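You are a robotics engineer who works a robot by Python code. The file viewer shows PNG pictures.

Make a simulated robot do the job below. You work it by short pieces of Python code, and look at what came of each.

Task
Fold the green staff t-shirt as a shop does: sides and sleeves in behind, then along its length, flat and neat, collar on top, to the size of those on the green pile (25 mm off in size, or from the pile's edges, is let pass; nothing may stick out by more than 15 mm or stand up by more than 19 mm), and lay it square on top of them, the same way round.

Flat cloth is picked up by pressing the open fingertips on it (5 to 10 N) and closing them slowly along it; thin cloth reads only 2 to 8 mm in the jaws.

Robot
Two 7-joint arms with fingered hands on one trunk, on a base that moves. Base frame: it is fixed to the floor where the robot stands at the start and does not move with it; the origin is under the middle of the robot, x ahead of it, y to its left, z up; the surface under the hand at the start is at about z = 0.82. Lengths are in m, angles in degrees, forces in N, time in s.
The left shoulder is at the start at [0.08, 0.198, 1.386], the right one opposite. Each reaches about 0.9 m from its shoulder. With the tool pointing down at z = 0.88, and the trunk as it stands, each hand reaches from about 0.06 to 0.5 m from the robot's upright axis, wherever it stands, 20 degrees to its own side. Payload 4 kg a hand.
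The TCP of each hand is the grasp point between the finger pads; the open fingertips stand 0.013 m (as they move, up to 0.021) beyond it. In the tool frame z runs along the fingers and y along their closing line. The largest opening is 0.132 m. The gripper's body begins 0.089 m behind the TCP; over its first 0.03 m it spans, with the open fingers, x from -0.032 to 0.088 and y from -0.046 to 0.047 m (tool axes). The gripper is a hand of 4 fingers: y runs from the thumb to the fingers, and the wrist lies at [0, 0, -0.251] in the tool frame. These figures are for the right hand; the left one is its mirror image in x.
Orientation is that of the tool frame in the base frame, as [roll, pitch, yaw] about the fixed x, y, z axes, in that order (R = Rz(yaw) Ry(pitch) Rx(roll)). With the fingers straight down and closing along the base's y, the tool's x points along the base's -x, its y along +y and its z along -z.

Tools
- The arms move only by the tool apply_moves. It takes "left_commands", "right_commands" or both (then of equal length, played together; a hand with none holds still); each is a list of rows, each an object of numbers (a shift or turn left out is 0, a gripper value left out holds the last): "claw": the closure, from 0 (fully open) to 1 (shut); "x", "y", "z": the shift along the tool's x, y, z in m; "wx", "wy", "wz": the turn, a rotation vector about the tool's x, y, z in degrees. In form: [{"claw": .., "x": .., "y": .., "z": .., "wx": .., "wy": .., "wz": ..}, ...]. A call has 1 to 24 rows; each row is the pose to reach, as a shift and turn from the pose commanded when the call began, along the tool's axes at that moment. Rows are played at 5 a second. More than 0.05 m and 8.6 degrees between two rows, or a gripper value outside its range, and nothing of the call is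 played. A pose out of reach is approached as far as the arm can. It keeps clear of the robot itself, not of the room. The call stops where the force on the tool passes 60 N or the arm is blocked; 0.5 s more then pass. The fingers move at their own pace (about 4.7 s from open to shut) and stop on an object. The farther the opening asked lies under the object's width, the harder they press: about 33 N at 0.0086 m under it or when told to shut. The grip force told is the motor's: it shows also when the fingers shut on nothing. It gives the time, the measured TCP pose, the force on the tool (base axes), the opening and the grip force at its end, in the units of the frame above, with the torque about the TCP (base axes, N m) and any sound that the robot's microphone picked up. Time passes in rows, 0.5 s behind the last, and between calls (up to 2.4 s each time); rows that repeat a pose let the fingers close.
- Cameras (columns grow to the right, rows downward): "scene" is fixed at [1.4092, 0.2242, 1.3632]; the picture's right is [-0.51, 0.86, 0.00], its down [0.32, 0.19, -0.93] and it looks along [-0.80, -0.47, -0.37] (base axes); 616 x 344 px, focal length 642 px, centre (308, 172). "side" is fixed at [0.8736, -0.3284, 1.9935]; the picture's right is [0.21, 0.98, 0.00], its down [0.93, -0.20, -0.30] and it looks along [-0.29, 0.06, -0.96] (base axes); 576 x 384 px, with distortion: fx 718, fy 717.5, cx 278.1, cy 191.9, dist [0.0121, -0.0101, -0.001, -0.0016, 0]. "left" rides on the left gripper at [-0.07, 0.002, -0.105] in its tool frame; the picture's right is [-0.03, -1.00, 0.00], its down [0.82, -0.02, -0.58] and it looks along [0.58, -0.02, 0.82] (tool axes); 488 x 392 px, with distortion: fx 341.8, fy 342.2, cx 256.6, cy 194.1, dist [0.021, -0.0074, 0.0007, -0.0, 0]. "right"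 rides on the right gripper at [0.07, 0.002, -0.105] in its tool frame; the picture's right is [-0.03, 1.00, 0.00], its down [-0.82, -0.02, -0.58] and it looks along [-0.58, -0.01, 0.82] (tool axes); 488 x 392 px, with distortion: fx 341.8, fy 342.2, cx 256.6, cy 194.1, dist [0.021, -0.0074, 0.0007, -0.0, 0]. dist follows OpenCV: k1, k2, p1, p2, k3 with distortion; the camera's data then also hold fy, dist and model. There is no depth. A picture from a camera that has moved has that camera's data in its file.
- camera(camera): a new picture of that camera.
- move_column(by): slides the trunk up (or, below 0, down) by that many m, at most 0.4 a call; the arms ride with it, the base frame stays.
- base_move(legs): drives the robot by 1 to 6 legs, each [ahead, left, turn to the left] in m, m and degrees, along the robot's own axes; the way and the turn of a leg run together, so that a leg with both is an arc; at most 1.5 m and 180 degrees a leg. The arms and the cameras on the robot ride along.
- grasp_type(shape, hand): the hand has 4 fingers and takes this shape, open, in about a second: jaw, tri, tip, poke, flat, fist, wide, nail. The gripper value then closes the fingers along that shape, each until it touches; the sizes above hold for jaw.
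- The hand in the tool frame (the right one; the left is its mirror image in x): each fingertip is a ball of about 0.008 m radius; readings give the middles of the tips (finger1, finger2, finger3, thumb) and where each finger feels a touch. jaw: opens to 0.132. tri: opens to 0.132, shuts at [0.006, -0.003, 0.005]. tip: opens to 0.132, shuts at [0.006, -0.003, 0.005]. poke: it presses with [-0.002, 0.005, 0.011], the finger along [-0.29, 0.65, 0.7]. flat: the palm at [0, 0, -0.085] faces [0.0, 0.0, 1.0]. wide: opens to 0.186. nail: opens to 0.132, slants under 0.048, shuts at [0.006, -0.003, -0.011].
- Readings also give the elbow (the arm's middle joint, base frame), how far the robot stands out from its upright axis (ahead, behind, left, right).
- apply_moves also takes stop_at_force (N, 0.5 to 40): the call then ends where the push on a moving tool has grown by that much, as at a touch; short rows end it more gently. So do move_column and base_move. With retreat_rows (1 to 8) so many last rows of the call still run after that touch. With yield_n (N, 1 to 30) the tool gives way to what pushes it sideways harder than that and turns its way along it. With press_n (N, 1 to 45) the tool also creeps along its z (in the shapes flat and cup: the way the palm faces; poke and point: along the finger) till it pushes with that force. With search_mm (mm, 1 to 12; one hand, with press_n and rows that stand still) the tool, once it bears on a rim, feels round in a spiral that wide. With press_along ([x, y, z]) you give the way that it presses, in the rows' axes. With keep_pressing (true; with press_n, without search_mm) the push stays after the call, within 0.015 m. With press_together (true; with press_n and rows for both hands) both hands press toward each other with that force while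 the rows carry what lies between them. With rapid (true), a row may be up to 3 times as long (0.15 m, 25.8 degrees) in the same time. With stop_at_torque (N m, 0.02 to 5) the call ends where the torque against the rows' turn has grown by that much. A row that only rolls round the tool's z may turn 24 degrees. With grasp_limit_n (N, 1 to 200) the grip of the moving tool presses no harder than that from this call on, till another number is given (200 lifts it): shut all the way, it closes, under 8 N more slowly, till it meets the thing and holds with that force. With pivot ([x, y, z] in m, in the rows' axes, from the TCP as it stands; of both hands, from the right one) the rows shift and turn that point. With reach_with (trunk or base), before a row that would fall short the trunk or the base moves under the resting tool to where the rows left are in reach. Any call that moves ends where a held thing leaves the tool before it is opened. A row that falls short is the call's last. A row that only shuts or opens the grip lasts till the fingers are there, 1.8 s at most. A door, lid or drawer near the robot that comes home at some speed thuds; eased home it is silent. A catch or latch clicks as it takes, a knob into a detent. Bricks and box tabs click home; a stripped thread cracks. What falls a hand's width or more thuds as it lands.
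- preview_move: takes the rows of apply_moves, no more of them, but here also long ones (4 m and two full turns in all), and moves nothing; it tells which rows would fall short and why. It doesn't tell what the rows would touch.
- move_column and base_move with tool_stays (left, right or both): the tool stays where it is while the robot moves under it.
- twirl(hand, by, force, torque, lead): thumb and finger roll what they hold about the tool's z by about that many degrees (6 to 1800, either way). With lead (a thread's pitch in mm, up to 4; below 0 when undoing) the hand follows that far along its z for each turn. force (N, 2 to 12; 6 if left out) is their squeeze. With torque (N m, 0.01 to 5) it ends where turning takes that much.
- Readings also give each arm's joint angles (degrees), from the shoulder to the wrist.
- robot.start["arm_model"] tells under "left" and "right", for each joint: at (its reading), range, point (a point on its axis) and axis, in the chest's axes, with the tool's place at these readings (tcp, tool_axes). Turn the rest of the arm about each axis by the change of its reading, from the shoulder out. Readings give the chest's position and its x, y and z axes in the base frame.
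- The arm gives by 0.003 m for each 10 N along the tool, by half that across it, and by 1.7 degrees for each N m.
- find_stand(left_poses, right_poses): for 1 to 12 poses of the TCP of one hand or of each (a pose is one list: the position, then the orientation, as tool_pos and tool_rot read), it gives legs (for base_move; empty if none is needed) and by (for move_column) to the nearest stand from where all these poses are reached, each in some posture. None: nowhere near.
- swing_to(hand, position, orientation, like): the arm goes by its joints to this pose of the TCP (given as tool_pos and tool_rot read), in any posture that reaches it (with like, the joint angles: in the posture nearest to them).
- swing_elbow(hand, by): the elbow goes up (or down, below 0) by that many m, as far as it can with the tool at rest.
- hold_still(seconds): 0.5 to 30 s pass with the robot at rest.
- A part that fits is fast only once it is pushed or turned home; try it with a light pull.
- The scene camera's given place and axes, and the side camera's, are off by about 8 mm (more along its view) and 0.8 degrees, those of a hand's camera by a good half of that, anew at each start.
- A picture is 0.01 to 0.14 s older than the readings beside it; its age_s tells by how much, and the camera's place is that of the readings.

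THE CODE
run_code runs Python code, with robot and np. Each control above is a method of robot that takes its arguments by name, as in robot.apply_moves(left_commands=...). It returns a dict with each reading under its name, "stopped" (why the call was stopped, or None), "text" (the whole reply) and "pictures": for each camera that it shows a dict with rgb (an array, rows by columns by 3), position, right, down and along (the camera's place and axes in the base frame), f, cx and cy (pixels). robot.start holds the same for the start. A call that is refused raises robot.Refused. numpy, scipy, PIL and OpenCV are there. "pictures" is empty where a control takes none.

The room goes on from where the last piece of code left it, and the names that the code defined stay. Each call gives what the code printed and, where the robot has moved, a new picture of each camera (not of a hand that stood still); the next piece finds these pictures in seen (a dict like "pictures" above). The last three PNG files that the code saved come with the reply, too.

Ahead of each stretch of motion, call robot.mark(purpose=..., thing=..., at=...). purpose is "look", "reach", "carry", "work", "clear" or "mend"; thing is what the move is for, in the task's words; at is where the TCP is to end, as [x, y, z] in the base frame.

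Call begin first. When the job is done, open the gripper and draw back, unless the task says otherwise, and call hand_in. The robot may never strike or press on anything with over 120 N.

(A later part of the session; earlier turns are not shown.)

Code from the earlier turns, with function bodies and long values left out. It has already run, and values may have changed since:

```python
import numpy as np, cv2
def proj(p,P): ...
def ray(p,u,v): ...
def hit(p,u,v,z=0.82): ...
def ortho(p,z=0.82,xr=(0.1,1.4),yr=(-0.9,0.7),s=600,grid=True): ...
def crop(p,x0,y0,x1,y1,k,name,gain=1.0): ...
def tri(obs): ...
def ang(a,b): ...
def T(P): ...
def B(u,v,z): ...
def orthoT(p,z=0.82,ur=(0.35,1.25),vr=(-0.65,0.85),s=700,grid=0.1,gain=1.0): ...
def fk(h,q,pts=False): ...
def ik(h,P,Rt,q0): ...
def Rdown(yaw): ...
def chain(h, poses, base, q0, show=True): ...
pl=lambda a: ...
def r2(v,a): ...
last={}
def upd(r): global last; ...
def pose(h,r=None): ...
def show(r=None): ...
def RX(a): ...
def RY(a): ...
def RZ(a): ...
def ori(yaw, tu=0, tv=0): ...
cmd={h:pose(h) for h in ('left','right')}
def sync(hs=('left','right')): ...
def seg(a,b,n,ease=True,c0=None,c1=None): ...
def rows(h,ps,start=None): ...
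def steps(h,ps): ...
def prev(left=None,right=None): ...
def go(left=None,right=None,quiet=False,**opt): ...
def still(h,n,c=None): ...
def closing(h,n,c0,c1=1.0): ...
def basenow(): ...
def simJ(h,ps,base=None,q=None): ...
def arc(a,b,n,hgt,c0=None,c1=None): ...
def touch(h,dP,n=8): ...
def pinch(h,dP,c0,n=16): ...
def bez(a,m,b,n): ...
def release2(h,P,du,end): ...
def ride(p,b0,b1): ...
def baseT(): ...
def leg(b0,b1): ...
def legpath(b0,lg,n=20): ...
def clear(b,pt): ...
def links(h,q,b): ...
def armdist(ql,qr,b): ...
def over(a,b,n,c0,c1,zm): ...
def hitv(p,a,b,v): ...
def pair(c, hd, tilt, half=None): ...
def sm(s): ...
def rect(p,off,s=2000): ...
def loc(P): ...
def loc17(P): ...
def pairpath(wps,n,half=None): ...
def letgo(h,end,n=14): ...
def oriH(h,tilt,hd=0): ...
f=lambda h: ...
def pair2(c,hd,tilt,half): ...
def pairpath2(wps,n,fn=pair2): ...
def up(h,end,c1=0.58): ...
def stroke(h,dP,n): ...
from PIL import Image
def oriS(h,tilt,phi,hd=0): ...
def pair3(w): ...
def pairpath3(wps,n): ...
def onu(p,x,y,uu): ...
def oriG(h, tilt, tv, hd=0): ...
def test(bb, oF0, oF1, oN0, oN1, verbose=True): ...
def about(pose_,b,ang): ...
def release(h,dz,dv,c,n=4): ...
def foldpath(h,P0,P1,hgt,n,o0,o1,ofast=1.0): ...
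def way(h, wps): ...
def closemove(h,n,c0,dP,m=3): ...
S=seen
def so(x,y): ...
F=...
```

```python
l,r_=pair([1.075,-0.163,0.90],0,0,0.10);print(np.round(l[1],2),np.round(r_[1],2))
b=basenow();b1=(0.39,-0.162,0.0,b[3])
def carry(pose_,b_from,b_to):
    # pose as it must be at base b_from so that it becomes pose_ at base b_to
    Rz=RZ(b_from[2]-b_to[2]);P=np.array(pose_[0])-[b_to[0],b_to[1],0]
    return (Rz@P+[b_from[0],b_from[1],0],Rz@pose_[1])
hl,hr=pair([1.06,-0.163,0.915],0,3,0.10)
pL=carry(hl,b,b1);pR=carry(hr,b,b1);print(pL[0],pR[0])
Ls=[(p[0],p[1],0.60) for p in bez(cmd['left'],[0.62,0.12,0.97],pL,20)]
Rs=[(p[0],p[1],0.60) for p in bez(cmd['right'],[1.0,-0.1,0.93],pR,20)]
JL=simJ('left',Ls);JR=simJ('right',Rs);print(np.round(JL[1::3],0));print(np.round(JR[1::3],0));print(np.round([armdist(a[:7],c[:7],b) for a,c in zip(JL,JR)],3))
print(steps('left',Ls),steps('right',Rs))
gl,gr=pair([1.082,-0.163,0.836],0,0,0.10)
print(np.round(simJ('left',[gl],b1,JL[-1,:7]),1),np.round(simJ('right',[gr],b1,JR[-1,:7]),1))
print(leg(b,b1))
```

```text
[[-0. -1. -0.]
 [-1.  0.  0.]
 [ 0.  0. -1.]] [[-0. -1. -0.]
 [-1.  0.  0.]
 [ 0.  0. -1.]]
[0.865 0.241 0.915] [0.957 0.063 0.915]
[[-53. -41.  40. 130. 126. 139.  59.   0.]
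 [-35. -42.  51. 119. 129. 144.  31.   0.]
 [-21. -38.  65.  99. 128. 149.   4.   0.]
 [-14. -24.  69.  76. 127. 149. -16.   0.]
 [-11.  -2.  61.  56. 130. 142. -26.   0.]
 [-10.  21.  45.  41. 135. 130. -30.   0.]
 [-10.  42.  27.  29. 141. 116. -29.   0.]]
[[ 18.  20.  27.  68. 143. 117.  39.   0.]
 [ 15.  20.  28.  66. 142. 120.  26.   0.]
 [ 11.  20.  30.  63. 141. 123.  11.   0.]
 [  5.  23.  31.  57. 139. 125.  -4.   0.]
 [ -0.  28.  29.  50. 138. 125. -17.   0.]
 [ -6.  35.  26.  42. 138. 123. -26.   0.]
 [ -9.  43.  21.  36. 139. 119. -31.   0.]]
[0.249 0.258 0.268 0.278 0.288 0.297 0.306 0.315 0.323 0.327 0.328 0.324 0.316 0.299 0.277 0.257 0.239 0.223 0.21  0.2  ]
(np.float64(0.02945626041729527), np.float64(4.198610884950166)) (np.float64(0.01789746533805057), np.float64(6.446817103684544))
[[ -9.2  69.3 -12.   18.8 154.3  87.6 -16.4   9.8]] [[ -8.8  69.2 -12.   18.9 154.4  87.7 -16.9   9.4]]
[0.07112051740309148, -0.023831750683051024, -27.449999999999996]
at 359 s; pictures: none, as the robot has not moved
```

```python
b1=(0.415,-0.162,0.0,b[3])
hl,hr=pair([1.065,-0.163,0.905],0,3,0.10)
pL=carry(hl,b,b1);pR=carry(hr,b,b1)
Ls=[(p[0],p[1],0.60) for p in bez(cmd['left'],[0.64,0.10,0.97],pL,18)]
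Rs=[(p[0],p[1],0.60) for p in bez(cmd['right'],[1.0,-0.1,0.93],pR,18)]
JL=simJ('left',Ls);JR=simJ('right',Rs);d=[armdist(a[:7],c[:7],b) for a,c in zip(JL,JR)]
gl,gr=pair([1.082,-0.163,0.836],0,1,0.10)
print(np.round(simJ('left',[gl],b1,JL[-1,:7]),1),min(d),steps('left',Ls),steps('right',Rs),pL[0],pR[0])
assert JL[:,7].max()<2 and JR[:,7].max()<2
# lowest clearance of the left hand over the pile's near right corner
print([np.round(p[0],2) for p in Ls[-3:]])
```

```text
[[ -9.7  51.4   8.2  23.7 149.4  99.1 -20.7   0. ]] 0.200000457147637 (np.float64(0.031178508547095658), np.float64(4.662930243257061)) (np.float64(0.01976476296922658), np.float64(7.159762899979793)) [0.847 0.232 0.905] [0.939 0.054 0.905]
[array([0.82, 0.21, 0.91]), array([0.83, 0.22, 0.91]), array([0.85, 0.23, 0.9 ])]
at 359 s; pictures: none, as the robot has not moved
```

```python
robot.mark(purpose='reach',thing='green staff t-shirt, hem',at=B(1.082,-0.163,0.836).tolist())
r=go(Ls,Rs,quiet=True);print(r['stopped'])
r=upd(robot.base_move(legs=[leg(baseT(),b1)]));sync();show()
```

```text
None
t 365.4 stopped None
base [ 0.42  -0.161] -0.2 chest z 1.3157
left [1.0725, -0.063, 0.8996] z [ 0.045  0.003 -0.999] x [-0.003 -1.    -0.003] F [0.863 1.461 0.9  ] w 0.0514 g 0.0 q [-10.1, 33.1, 32.0, 34.7, 138.6, 119.8, -30.9]
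right [1.0729, -0.2612, 0.9035] z [ 0.049 -0.004 -0.999] x [-0.001 -1.     0.003] F [ 0.103 -0.8    0.   ] w 0.0514 g 0.1 q [-10.1, 34.6, 26.5, 41.3, 136.4, 123.3, -32.9]
at 365 s; pictures: scene, right, left, side
```

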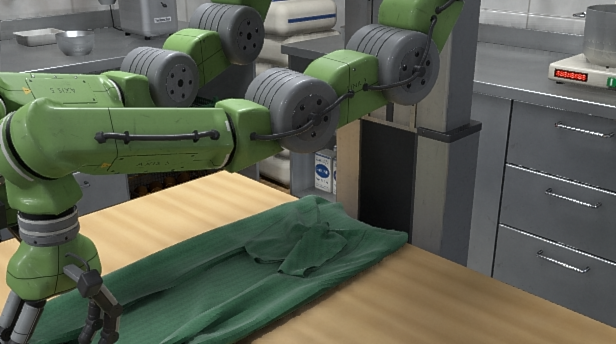

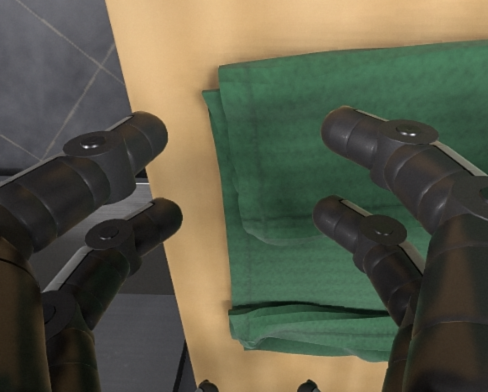

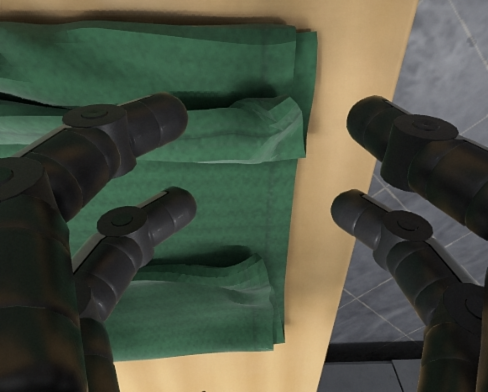

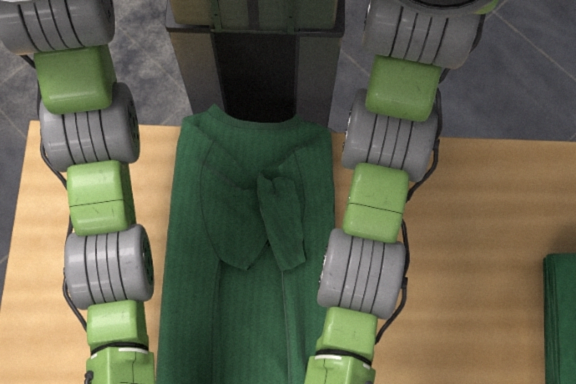

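```python
A=orthoT(seen['left'],0.828,(0.97,1.16),(-0.34,0.02),3000,0.05,1.5);Bq=orthoT(seen['right'],0.828,(0.97,1.16),(-0.34,0.02),3000,0.05,1.5)
Image.fromarray(np.vstack([A,Bq])).save('o2.png')
Image.fromarray(orthoT(seen['side'],0.83,(0.38,0.90),(-0.34,0.03),2200,0.05,2.0)).save('o3.png')
```

```text
at 365 s; pictures: o2.png, o3.png
```

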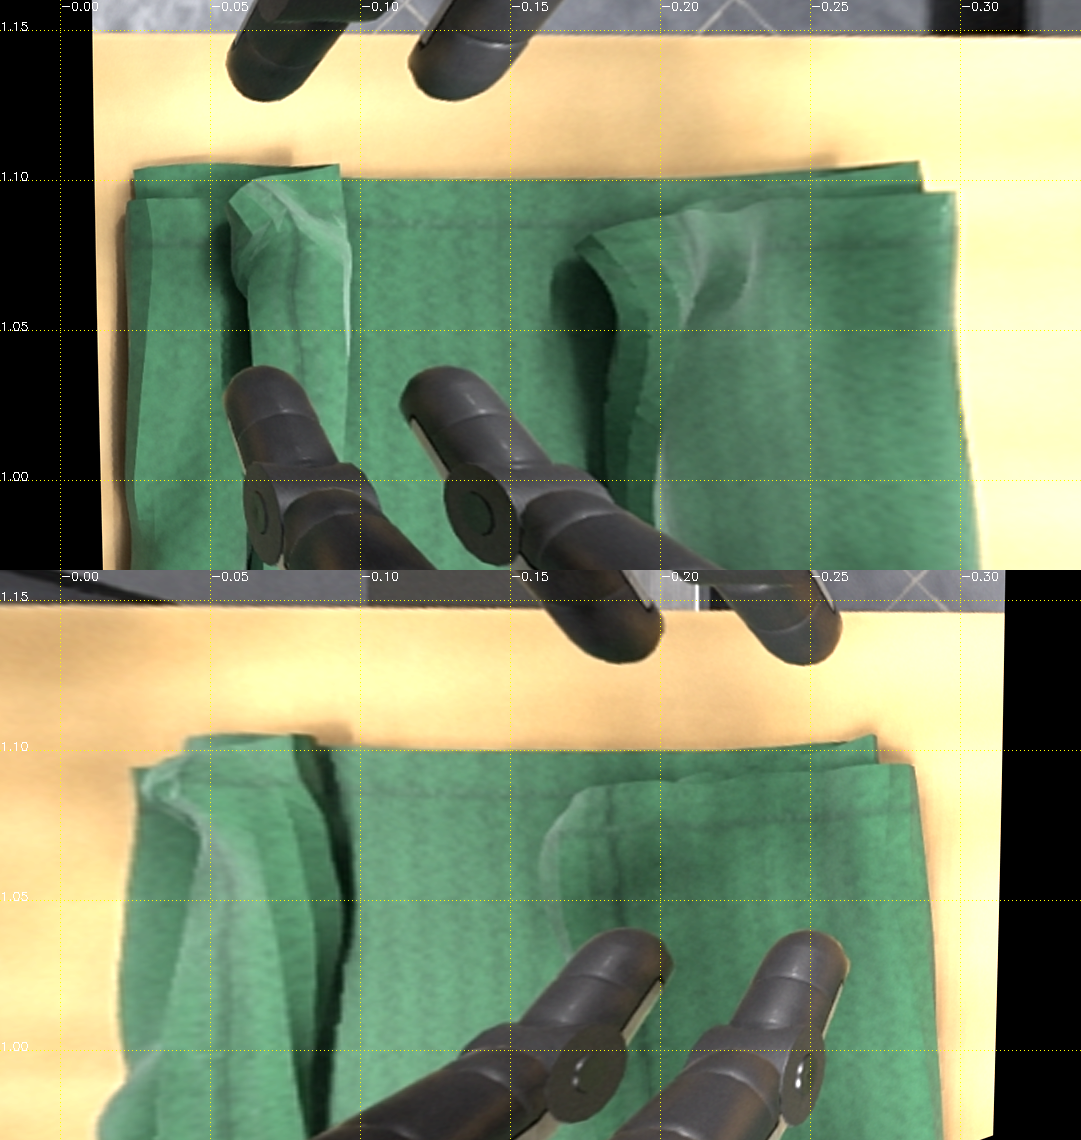

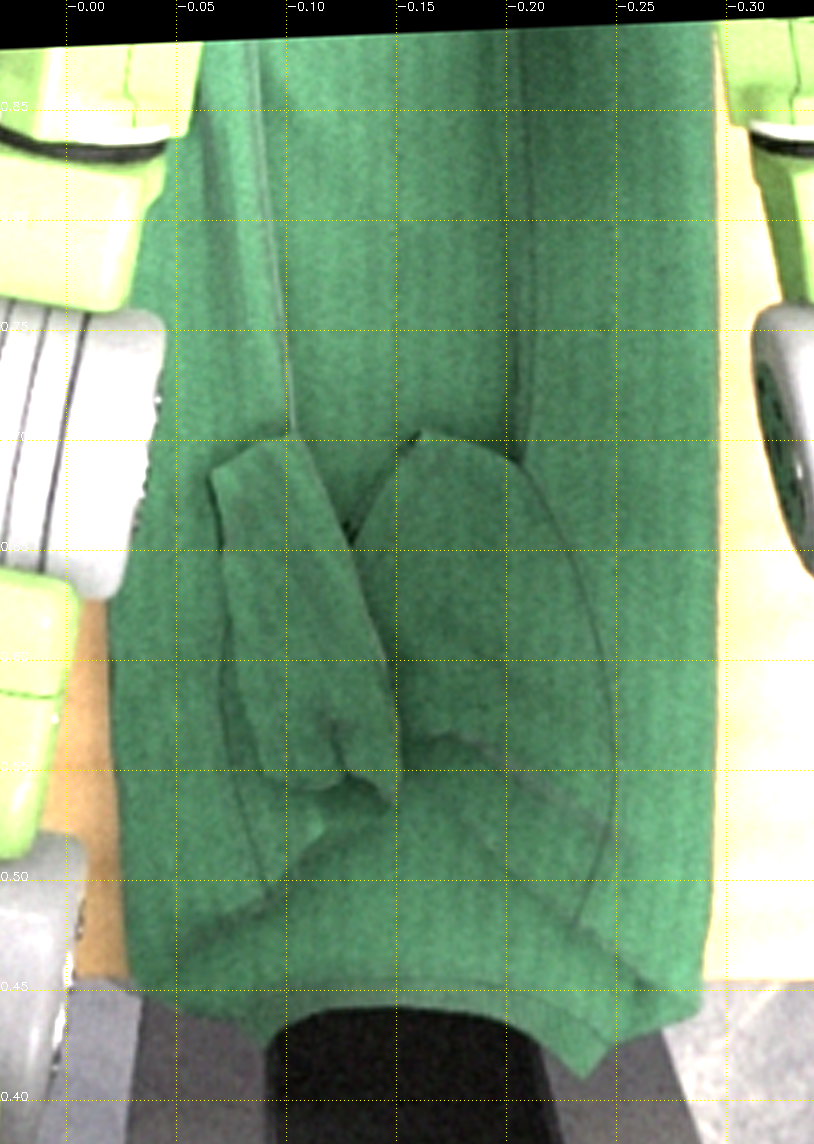

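```python
gl,gr=pair([1.096,-0.1545,0.850],0,0,0.101)
Ls=[(p[0],p[1],0.62) for p in bez(cmd['left'],gl[0]+[0,0,0.045],gl[:2],6)]
Rs=[(p[0],p[1],0.62) for p in bez(cmd['right'],gr[0]+[0,0,0.045],gr[:2],6)]
print(np.round(simJ('left',Ls+[(gl[0]-[0,0,0.016],gl[1])])[-1],1))
r=go(Ls,Rs,quiet=True)
r=go(touch('left',np.array([0,0,-0.007]),8),touch('right',np.array([0,0,-0.007]),8),press_n=7)
```

```text
[ -8.5  58.6   0.7  20.6 151.   95.8 -20.3   0. ]
left synced, off 0.0037 0.2
right synced, off 0.0055 0.2
t 369.9 stopped None
base [ 0.42  -0.161] -0.2 chest z 1.3158
left [1.0944, -0.0535, 0.8397] z [-0.002 -0.003 -1.   ] x [-0.001 -1.     0.003] F [ 0.293 -0.337  5.6  ] w 0.0494 g 0.0 q [-8.5, 55.6, 4.7, 21.9, 149.9, 98.8, -21.8]
right [1.0941, -0.2556, 0.8378] z [-0.002  0.002 -1.   ] x [ 0.001 -1.    -0.002] F [-0.888 -1.365  7.2  ] w 0.0498 g 0.0 q [-9.8, 59.2, -1.0, 23.3, 150.3, 97.7, -20.0]
at 370 s; pictures: scene, right, left, side
```

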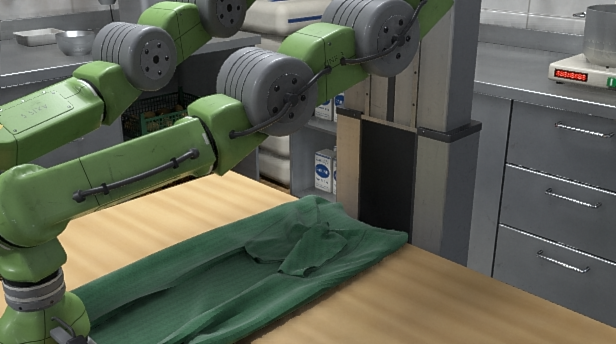

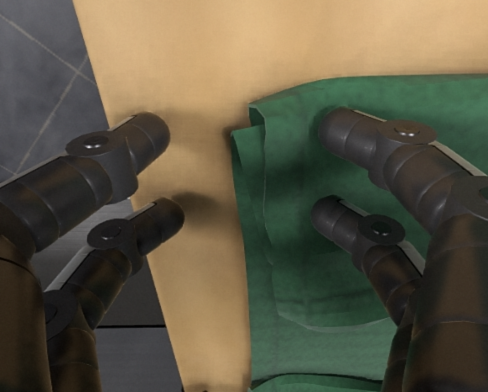

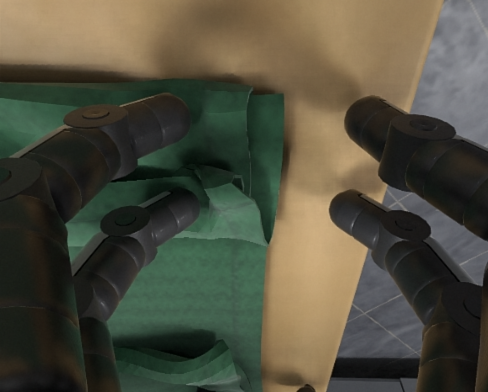

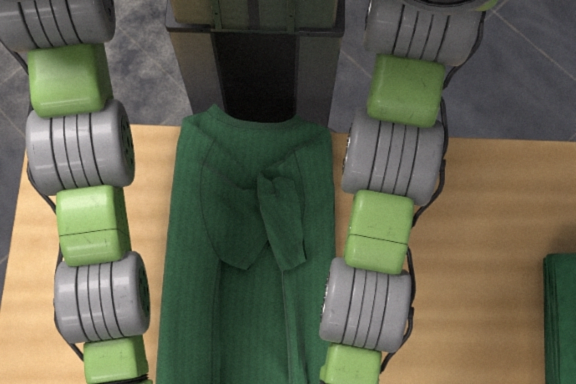

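```python
r=go(closemove('left',12,0.62,[-0.019,0,0]),closemove('right',12,0.62,[-0.019,0,0]),press_n=7)
```

```text
left synced, off 0.0049 0.4
right synced, off 0.0044 0.6
t 373.7 stopped None
base [ 0.42  -0.161] -0.2 chest z 1.3158
left [1.0765, -0.0535, 0.8349] z [ 0.005 -0.005 -1.   ] x [-0.001 -1.     0.005] F [2.449 0.115 5.   ] w 0.0147 g 33.1 q [-8.8, 43.3, 15.2, 29.1, 146.9, 105.5, -24.6]
right [1.0763, -0.2556, 0.8336] z [ 0.009  0.002 -1.   ] x [-0.001 -1.    -0.002] F [ 3.476 -1.066  7.7  ] w 0.0136 g 32.8 q [-10.2, 45.4, 9.7, 33.4, 146.3, 106.3, -23.5]
at 374 s; pictures: scene, right, left, side
```

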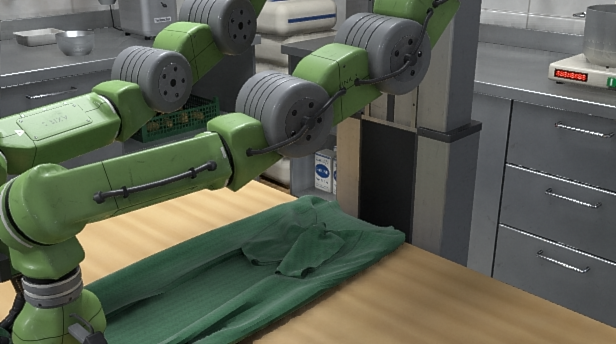

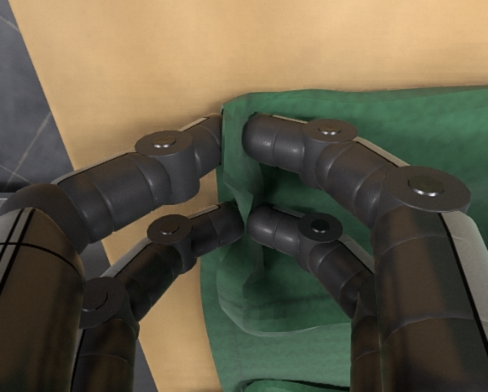

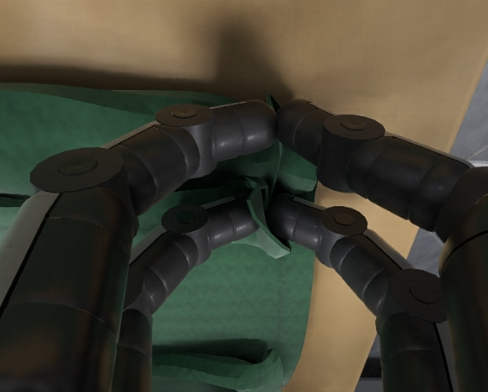

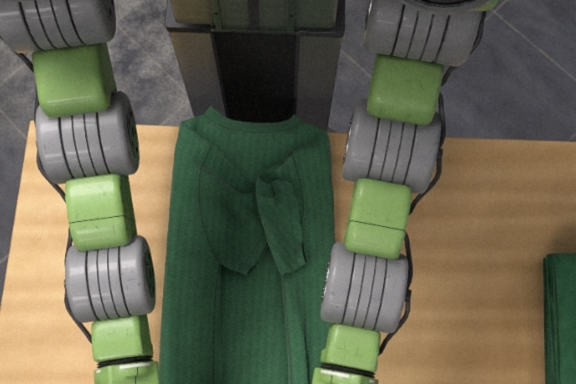

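```python
crop(seen['left'],160,60,380,300,4,'c.png',2.0)
crop(seen['right'],130,60,350,340,4,'c2.png',1.8)
print({k:v for k,v in last.items() if 'finger' in k or 'touch' in k or 'tip' in k})
```

```text
{'left_fingertips': [[-0.0176, 0.0051, 0.0009], [0.0179, 0.0077, 0.0008], [0.0174, -0.0084, 0.0001], [-0.0189, -0.0097, 0.0018]], 'right_fingertips': [[0.0176, 0.007, 0.0007], [-0.0179, 0.0064, 0.0009], [-0.0187, -0.0079, 0.002], [0.018, -0.0087, 0.0022]]}
at 374 s; pictures: c.png, c2.png
```

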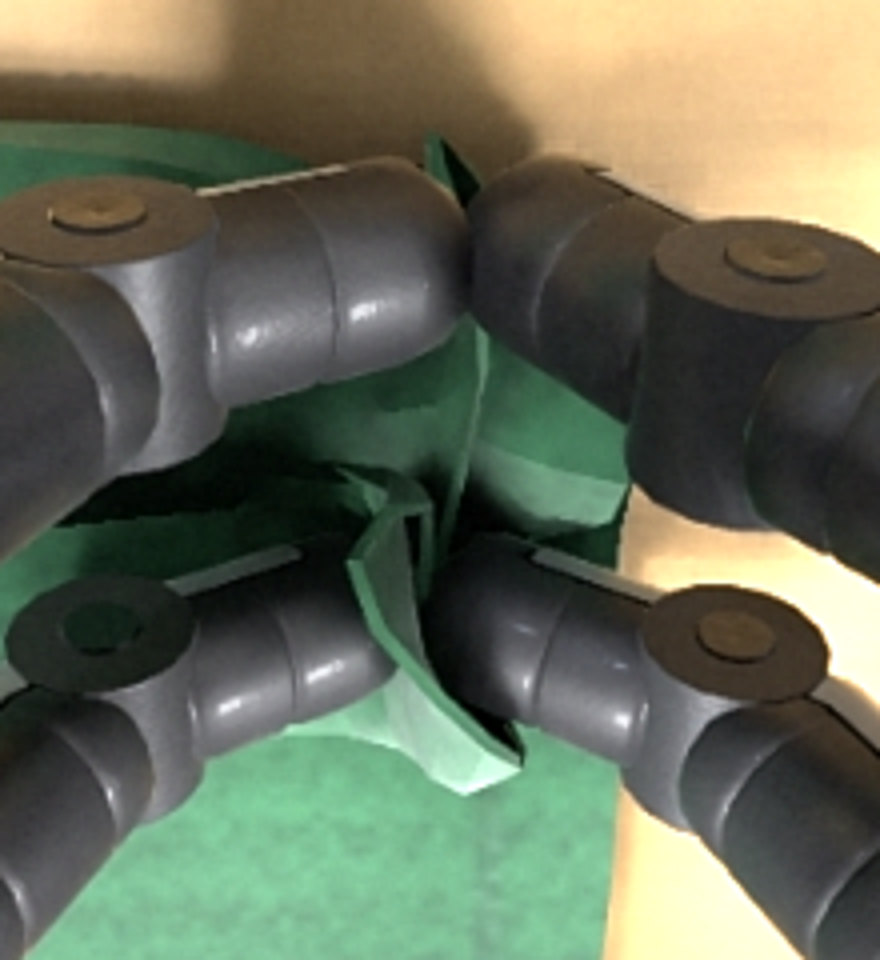

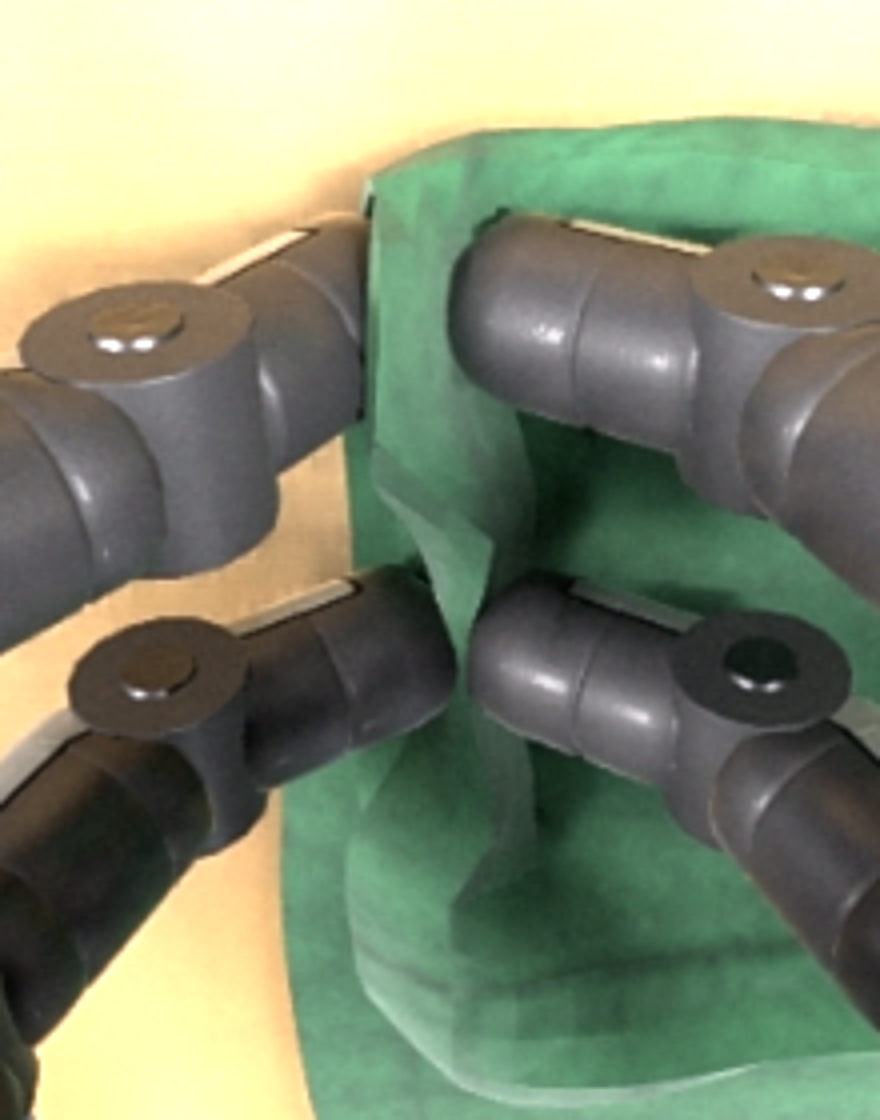

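```python
robot.mark(purpose='mend',thing='green staff t-shirt, hem (pinch again with all layers)',at=B(1.04,-0.155,0.836).tolist())
def re_(h,v):
    R=ori(270,0)
    return way(h,[(3,[1.076,v,0.845],R,0.82),(4,[1.066,v,0.862],R,0.58),(3,[1.060,v,0.862],R,0.57),(2,[1.060,v,0.850],R,0.57)])
r=go(re_('left',-0.0525),re_('right',-0.2556),quiet=True)
r=go(touch('left',np.array([0,0,-0.007]),7),touch('right',np.array([0,0,-0.007]),7),press_n=7)
```

```text
left synced, off 0.0044 0.2
right synced, off 0.0049 0.4
left synced, off 0.0006 0.2
right synced, off 0.0011 0.2
t 381.2 stopped None
base [ 0.42  -0.161] -0.2 chest z 1.3159
left [1.0596, -0.0529, 0.8388] z [-0.005 -0.002 -1.   ] x [-0.003 -1.     0.002] F [-0.228  1.284  7.4  ] w 0.0563 g 0.0 q [-9.0, 36.5, 21.5, 33.0, 144.0, 111.1, -27.2]
right [1.0597, -0.2551, 0.8373] z [-0.01   0.002 -1.   ] x [-0.001 -1.    -0.002] F [ 0.283 -2.302  7.2  ] w 0.0558 g 0.1 q [-10.4, 39.8, 14.6, 37.1, 143.5, 112.2, -26.2]
at 382 s; pictures: scene, right, left, side
```

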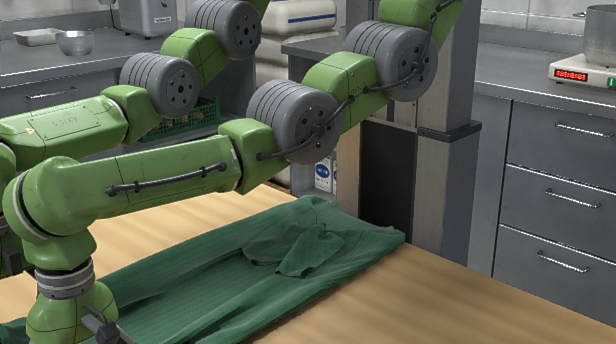

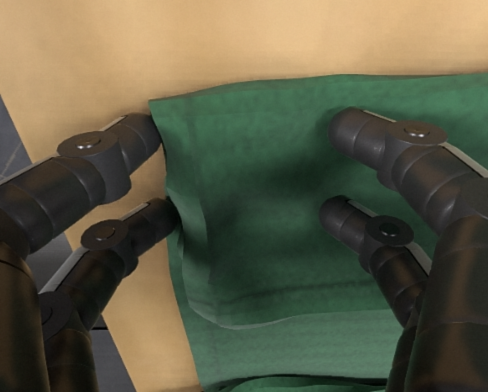

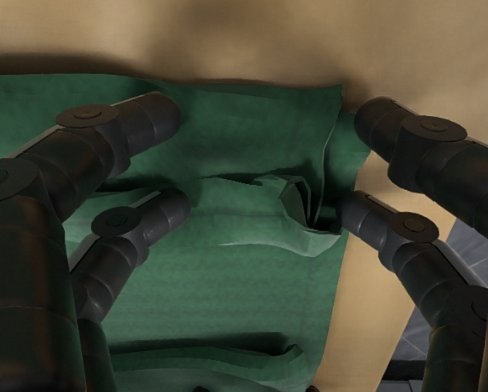

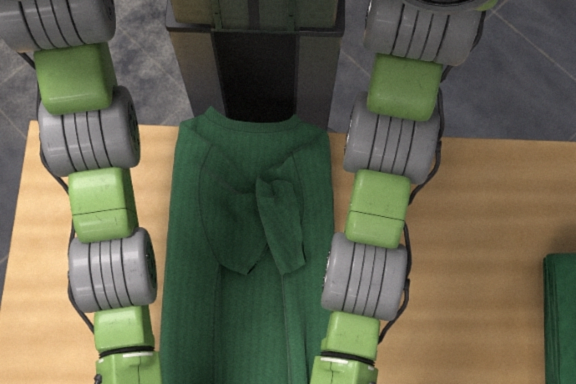

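```python
def cl2(h):
    P,R=cmd[h];R1=ori(270,-5);P1=P+[0.001,0,-0.002]
    out=seg((P,R),(P1,R1),3,False)+[(P1,R1,None)]
    n=14
    out+=[(P1+np.array([-0.023,0,0])*(i+1)/n,R1,0.57+0.43*(i+1)/n) for i in range(n)]+[(P1+np.array([-0.023,0,0]),R1,1.0)]*3
    return out
r=go(cl2('left'),cl2('right'),press_n=8)
print(last['left_fingertips'],last['right_fingertips'])
```

```text
left synced, off 0.0031 0.8
right synced, off 0.0033 0.6
t 386.2 stopped None
base [ 0.42  -0.161] -0.2 chest z 1.3158
left [1.039, -0.0532, 0.8341] z [-0.075  0.001 -0.997] x [ 0.006 -1.    -0.002] F [1.431 0.059 8.7  ] w 0.0133 g 33.5 q [-9.1, 35.3, 23.2, 31.6, 142.2, 115.6, -28.9]
right [1.0388, -0.2555, 0.8322] z [-0.077  0.002 -0.997] x [-0.003 -1.    -0.002] F [ 4.979 -0.886  7.5  ] w 0.019 g 32.8 q [-10.5, 37.9, 16.6, 36.4, 141.7, 116.8, -28.5]
[[-0.0176, 0.0033, 0.0], [0.0179, 0.0079, 0.0008], [0.0185, -0.0113, 0.0026], [-0.0196, -0.0092, 0.0026]] [[0.0183, 0.0064, 0.0003], [-0.0181, 0.0086, 0.0016], [-0.018, -0.0086, -0.0002], [0.0174, -0.0106, 0.0025]]
at 387 s; pictures: scene, right, left, side
```

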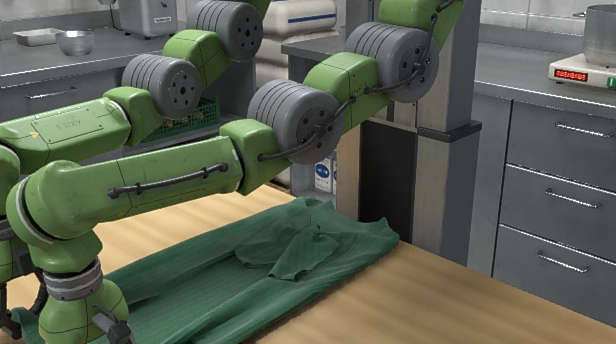

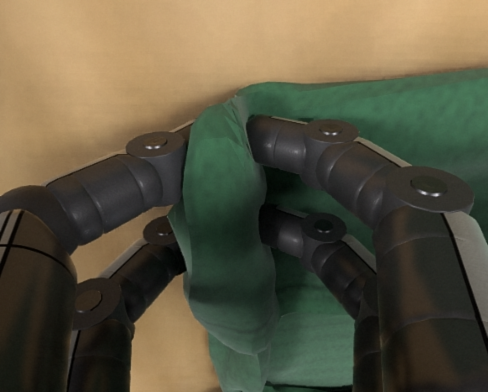

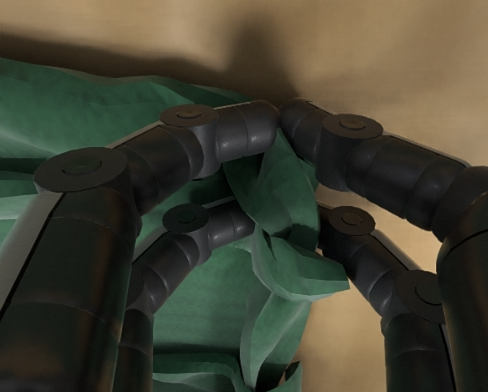

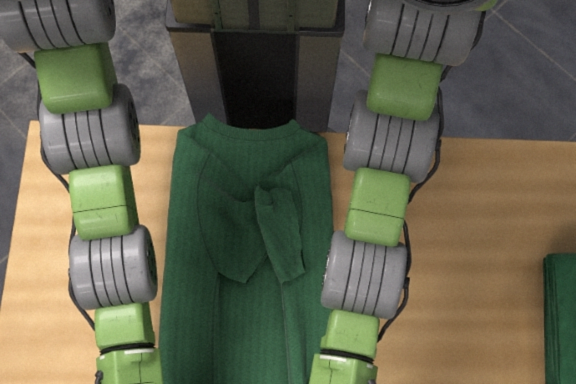

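```python
b=basenow();vc=-0.1545
Ls,Rs=pairpath([[1.039,vc,0.834,0,-4.5],[1.025,vc,0.89,0,3],[0.98,vc,0.955,0,14]],10,0.101)
JL=simJ('left',Ls);print(np.round(JL[-1],0))
for bu in (0.03,-0.02,-0.06):
    bb=(bu,b[1],0,b[3]);u0=0.98-(b[0]-bu)
    L2,_=pairpath([[u0,vc,0.955,0,14],[0.55,vc,0.865,0,35],[0.49,vc,0.84,0,45],[0.44,vc,0.83,0,50],[0.47,vc,0.90,0,55],[0.62,vc,1.12,0,60],[0.74,vc,1.24,0,55]],16,0.11)
    print(bu,u0);print(np.round(np.c_[[p[0][0] for p in L2],[p[0][2] for p in L2],simJ('left',L2,bb,JL[-1,:7])][1::2],2))
```

```text
[-12.  -4.  59.  64. 127. 134. -38.   0.]
0.03 0.5887064243821003
[[  0.58   0.91 -12.64 -14.2   49.88  79.54 138.26 112.02 -25.18   0.01]
 [  0.54   0.86 -16.53 -28.48  39.03  94.8  145.72  82.14  -6.52   0.01]
 [  0.44   0.83 -30.29 -45.79  26.48 109.29 134.08  57.15  26.76   0.01]
 [  0.49   0.93 -25.66 -45.49  35.56 115.41 136.41  64.6   13.01   0.01]
 [  0.56   1.04 -19.31 -35.59  49.93 110.51 139.12  80.78  -6.11   0.01]
 [  0.63   1.13 -15.08 -18.59  60.99  95.43 138.18  94.81 -18.35   0.  ]
 [  0.7    1.2  -12.41   1.39  64.63  76.76 136.92 103.89 -25.14   0.  ]
 [  0.74   1.24 -10.98  17.42  62.53  62.88 136.77 107.34 -27.67   0.  ]]
-0.02 0.5387064243821003
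[[  0.55   0.9  -12.08 -10.41  48.3   76.18 139.65 109.53 -24.31   0.01]
 [  0.54   0.86 -14.17 -19.32  38.01  85.83 147.82  79.68  -7.79   0.01]
 [  0.44   0.83 -23.5  -38.89  28.64 102.77 140.79  55.76  17.72   0.01]
 [  0.49   0.94 -20.29 -37.06  37.74 107.58 141.78  65.11   5.8    0.  ]
 [  0.56   1.04 -16.05 -25.47  49.37 101.36 142.24  80.29  -8.81   0.  ]
 [  0.63   1.13 -13.02  -7.45  56.46  86.77 141.13  91.8  -18.06   0.  ]
 [  0.7    1.2  -10.98  12.91  56.71  69.4  140.41  98.69 -23.02   0.  ]
 [  0.74   1.24  -9.86  29.12  52.57  56.28 140.79 100.61 -24.5    0.  ]]
-0.06 0.4987064243821003
[[  0.54   0.91 -11.09  -2.71  46.47  69.15 140.42 109.13 -24.92   0.  ]
 [  0.55   0.86 -12.34  -9.61  37.13  76.86 148.93  80.82 -10.21   0.  ]
 [  0.44   0.83 -19.48 -32.21  29.99  96.82 145.12  56.89  11.08   0.01]
 [  0.49   0.93 -17.57 -30.25  37.54 101.14 144.65  64.48   2.92   0.  ]
 [  0.56   1.04 -14.28 -17.92  47.33  94.7  144.39  78.52  -9.41   0.  ]
 [  0.63   1.13 -11.79   0.77  52.04  80.43 143.46  88.36 -17.07   0.  ]
 [  0.7    1.2  -10.08  21.78  50.09  63.43 143.23  93.64 -20.89   0.  ]
 [  0.74   1.24  -9.11  38.86  44.17  50.13 144.08  94.2  -21.58   0.  ]]
at 387 s; pictures: none, as the robot has not moved
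```

```python
robot.mark(purpose='work',thing='green staff t-shirt, hem folded up to the shoulders',at=B(0.55,-0.16,0.865).tolist())
Ls,Rs=pairpath([[1.039,vc,0.834,0,-4.5],[1.025,vc,0.89,0,3],[0.98,vc-0.002,0.955,0,14]],9,0.102)
r=go(Ls,Rs,quiet=True);print(r['stopped'],r['left_gripper_width'],r['right_gripper_width'],r['left_grip_force'],r['right_grip_force'])
assert r['left_gripper_width']>0.006 and r['right_gripper_width']>0.006
r=upd(robot.base_move(legs=[leg(baseT(),(0.03,-0.162,0))]));sync();show()
```

```text
left synced, off 0.0043 0.5
right synced, off 0.0049 0.5
None 0.0109 0.0178 33.2 32.9
t 393.9 stopped None
base [ 0.038 -0.164] 0.2 chest z 1.3158
left [0.5942, -0.0531, 0.9519] z [ 0.235  0.004 -0.972] x [ 0.004 -1.    -0.003] F [1.3   1.368 0.3  ] w 0.0109 g 33.3 q [-12.3, -4.7, 59.3, 64.5, 127.1, 134.0, -38.6]
right [0.5947, -0.258, 0.951] z [ 0.235 -0.    -0.972] x [ 0.006 -1.     0.002] F [-0.188 -0.875 -1.4  ] w 0.0178 g 33.6 q [-13.5, -0.6, 50.9, 71.0, 124.0, 138.1, -40.6]
at 394 s; pictures: scene, right, left, side
```

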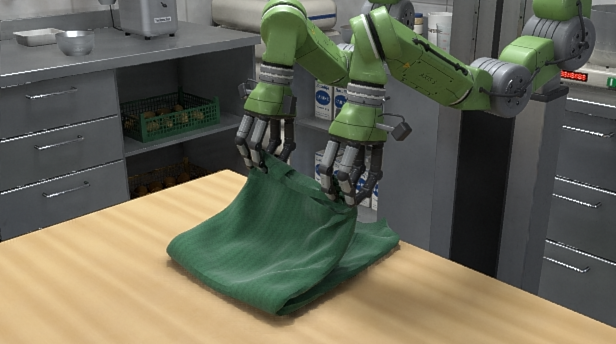

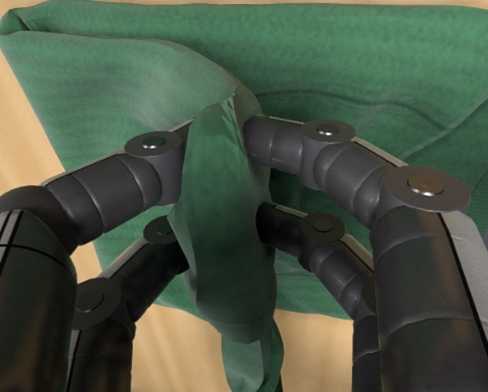

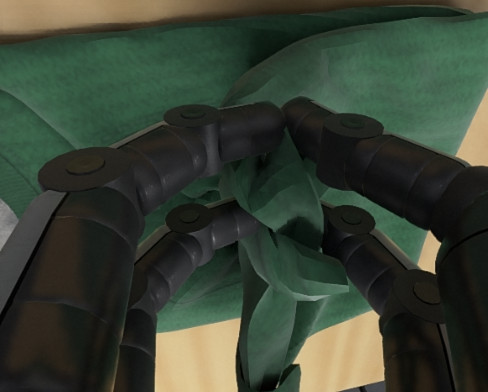

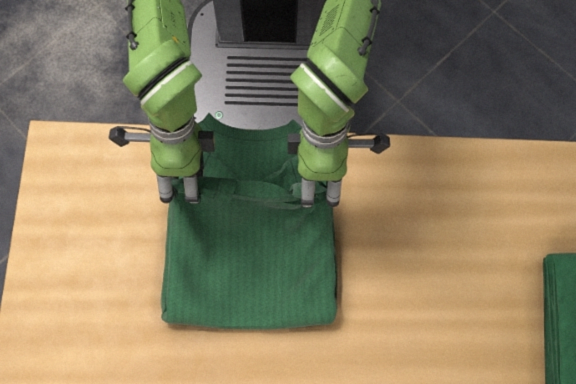

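```python
Image.fromarray(orthoT(seen['side'],0.832,(0.38,0.88),(-0.36,0.05),2000,0.05,1.8)).save('o3.png')
crop(seen['scene'],150,120,420,330,4,'c.png',1.6)
```

```text
at 394 s; pictures: o3.png, c.png
```

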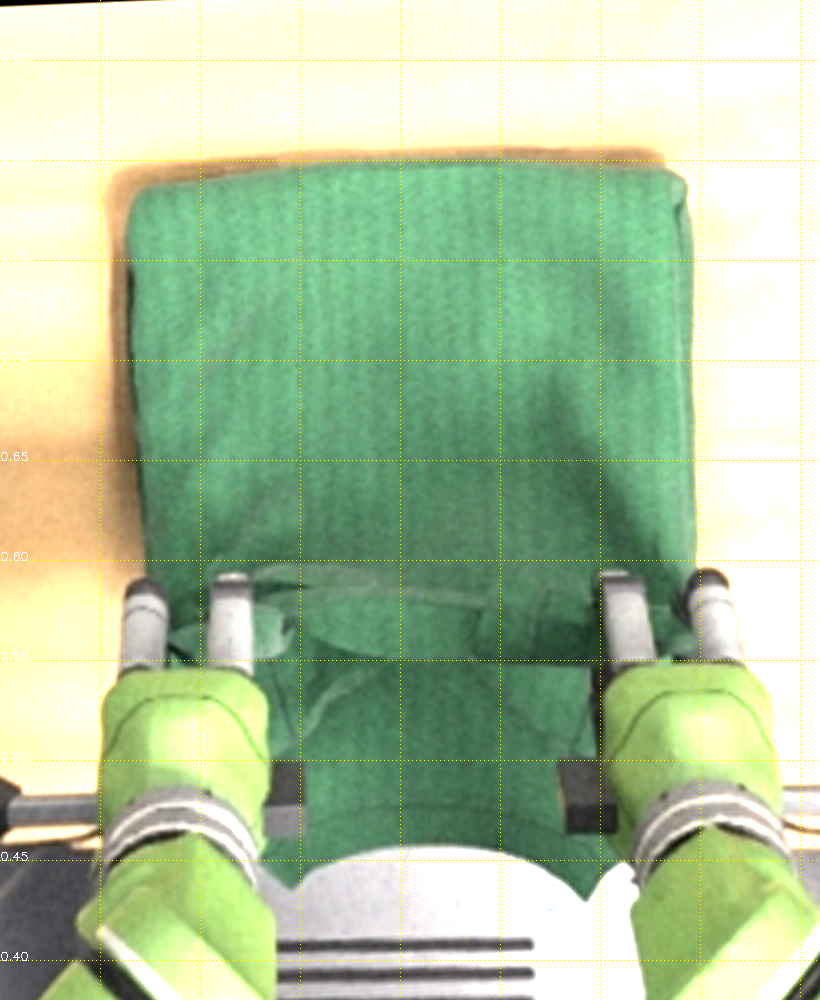

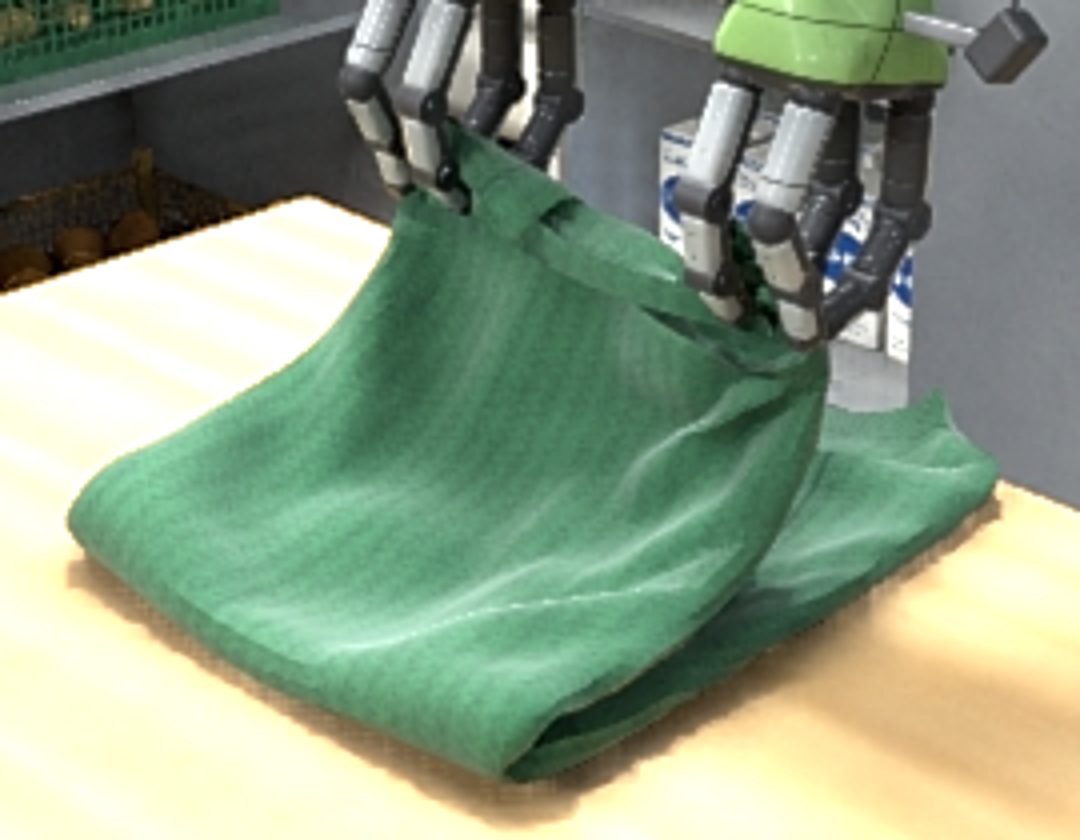

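```python
vc=-0.158
Ls,Rs=pairpath([[0.5945,-0.1555,0.952,0,14],[0.562,-0.157,0.91,0,14],[0.548,vc,0.866,0,13]],7,0.103)
def tail(h,cur,c1):
    v=cur[0][1];R=ori(270,11);out=[]
    out+=seg(cur[:2],(np.array([0.545,v,0.864]),R),5,False,0.95,c1)
    out+=seg(out[-1][:2],(np.array([0.462,v,0.860]),R),8,False,c1,c1-0.05)
    out+=seg(out[-1][:2],(np.array([0.445,v,0.895]),ori(270,20)),3,False,c1-0.05,0.6)
    return out
Ls=[(p[0],p[1],1.0) for p in Ls];Rs=[(p[0],p[1],1.0) for p in Rs]
Ls+=tail('left',Ls[-1],0.80);Rs+=tail('right',Rs[-1],0.77)
JL=simJ('left',Ls);print(np.round(JL[2::4],0),steps('left',Ls))
assert JL[:,7].max()<2
r=go(Ls,Rs)
```

```text
[[-13. -11.  56.  71. 130. 129. -35.   0.]
 [-14. -14.  50.  74. 136. 121. -28.   0.]
 [-14. -13.  50.  72. 135. 122. -30.   0.]
 [-15. -20.  52.  78. 134. 124. -29.   0.]
 [-17. -28.  54.  85. 133. 125. -28.   0.]
 [-21. -39.  54. 101. 133. 119. -22.   0.]] (np.float64(0.017716008033748554), np.float64(2.9999999999999996))
t 403.8 stopped None
base [ 0.038 -0.164] 0.2 chest z 1.3158
left [0.4456, -0.0549, 0.8948] z [ 0.342  0.001 -0.94 ] x [-0.001 -1.    -0.002] F [ 2.064 -0.397 -1.3  ] w 0.0518 g 0.1 q [-20.5, -39.1, 53.0, 101.8, 132.5, 119.4, -22.3]
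right [0.4458, -0.2614, 0.8944] z [ 0.342 -0.    -0.94 ] x [-0.001 -1.     0.   ] F [ 1.58  -0.522  1.5  ] w 0.0506 g 0.0 q [-21.9, -33.2, 44.5, 107.1, 129.4, 123.8, -23.5]
at 404 s; pictures: scene, right, left, side
```

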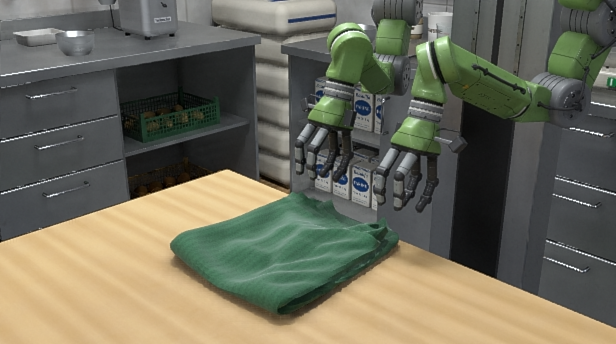

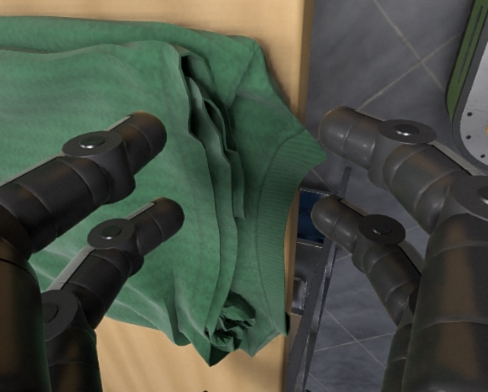

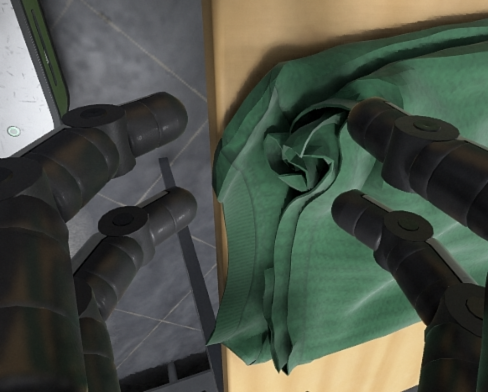

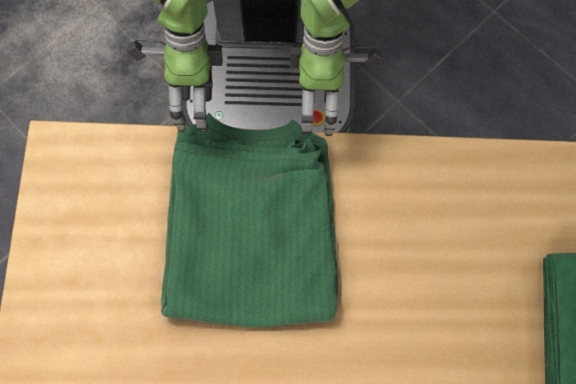

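```python
Image.fromarray(orthoT(seen['side'],0.835,(0.38,0.85),(-0.36,0.05),2200,0.05,1.8)).save('o3.png')
crop(seen['scene'],160,180,420,325,5,'c.png',1.6)
crop(seen['left'],190,20,440,270,4,'c2.png',1.7)
```

```text
at 404 s; pictures: o3.png, c.png, c2.png
```

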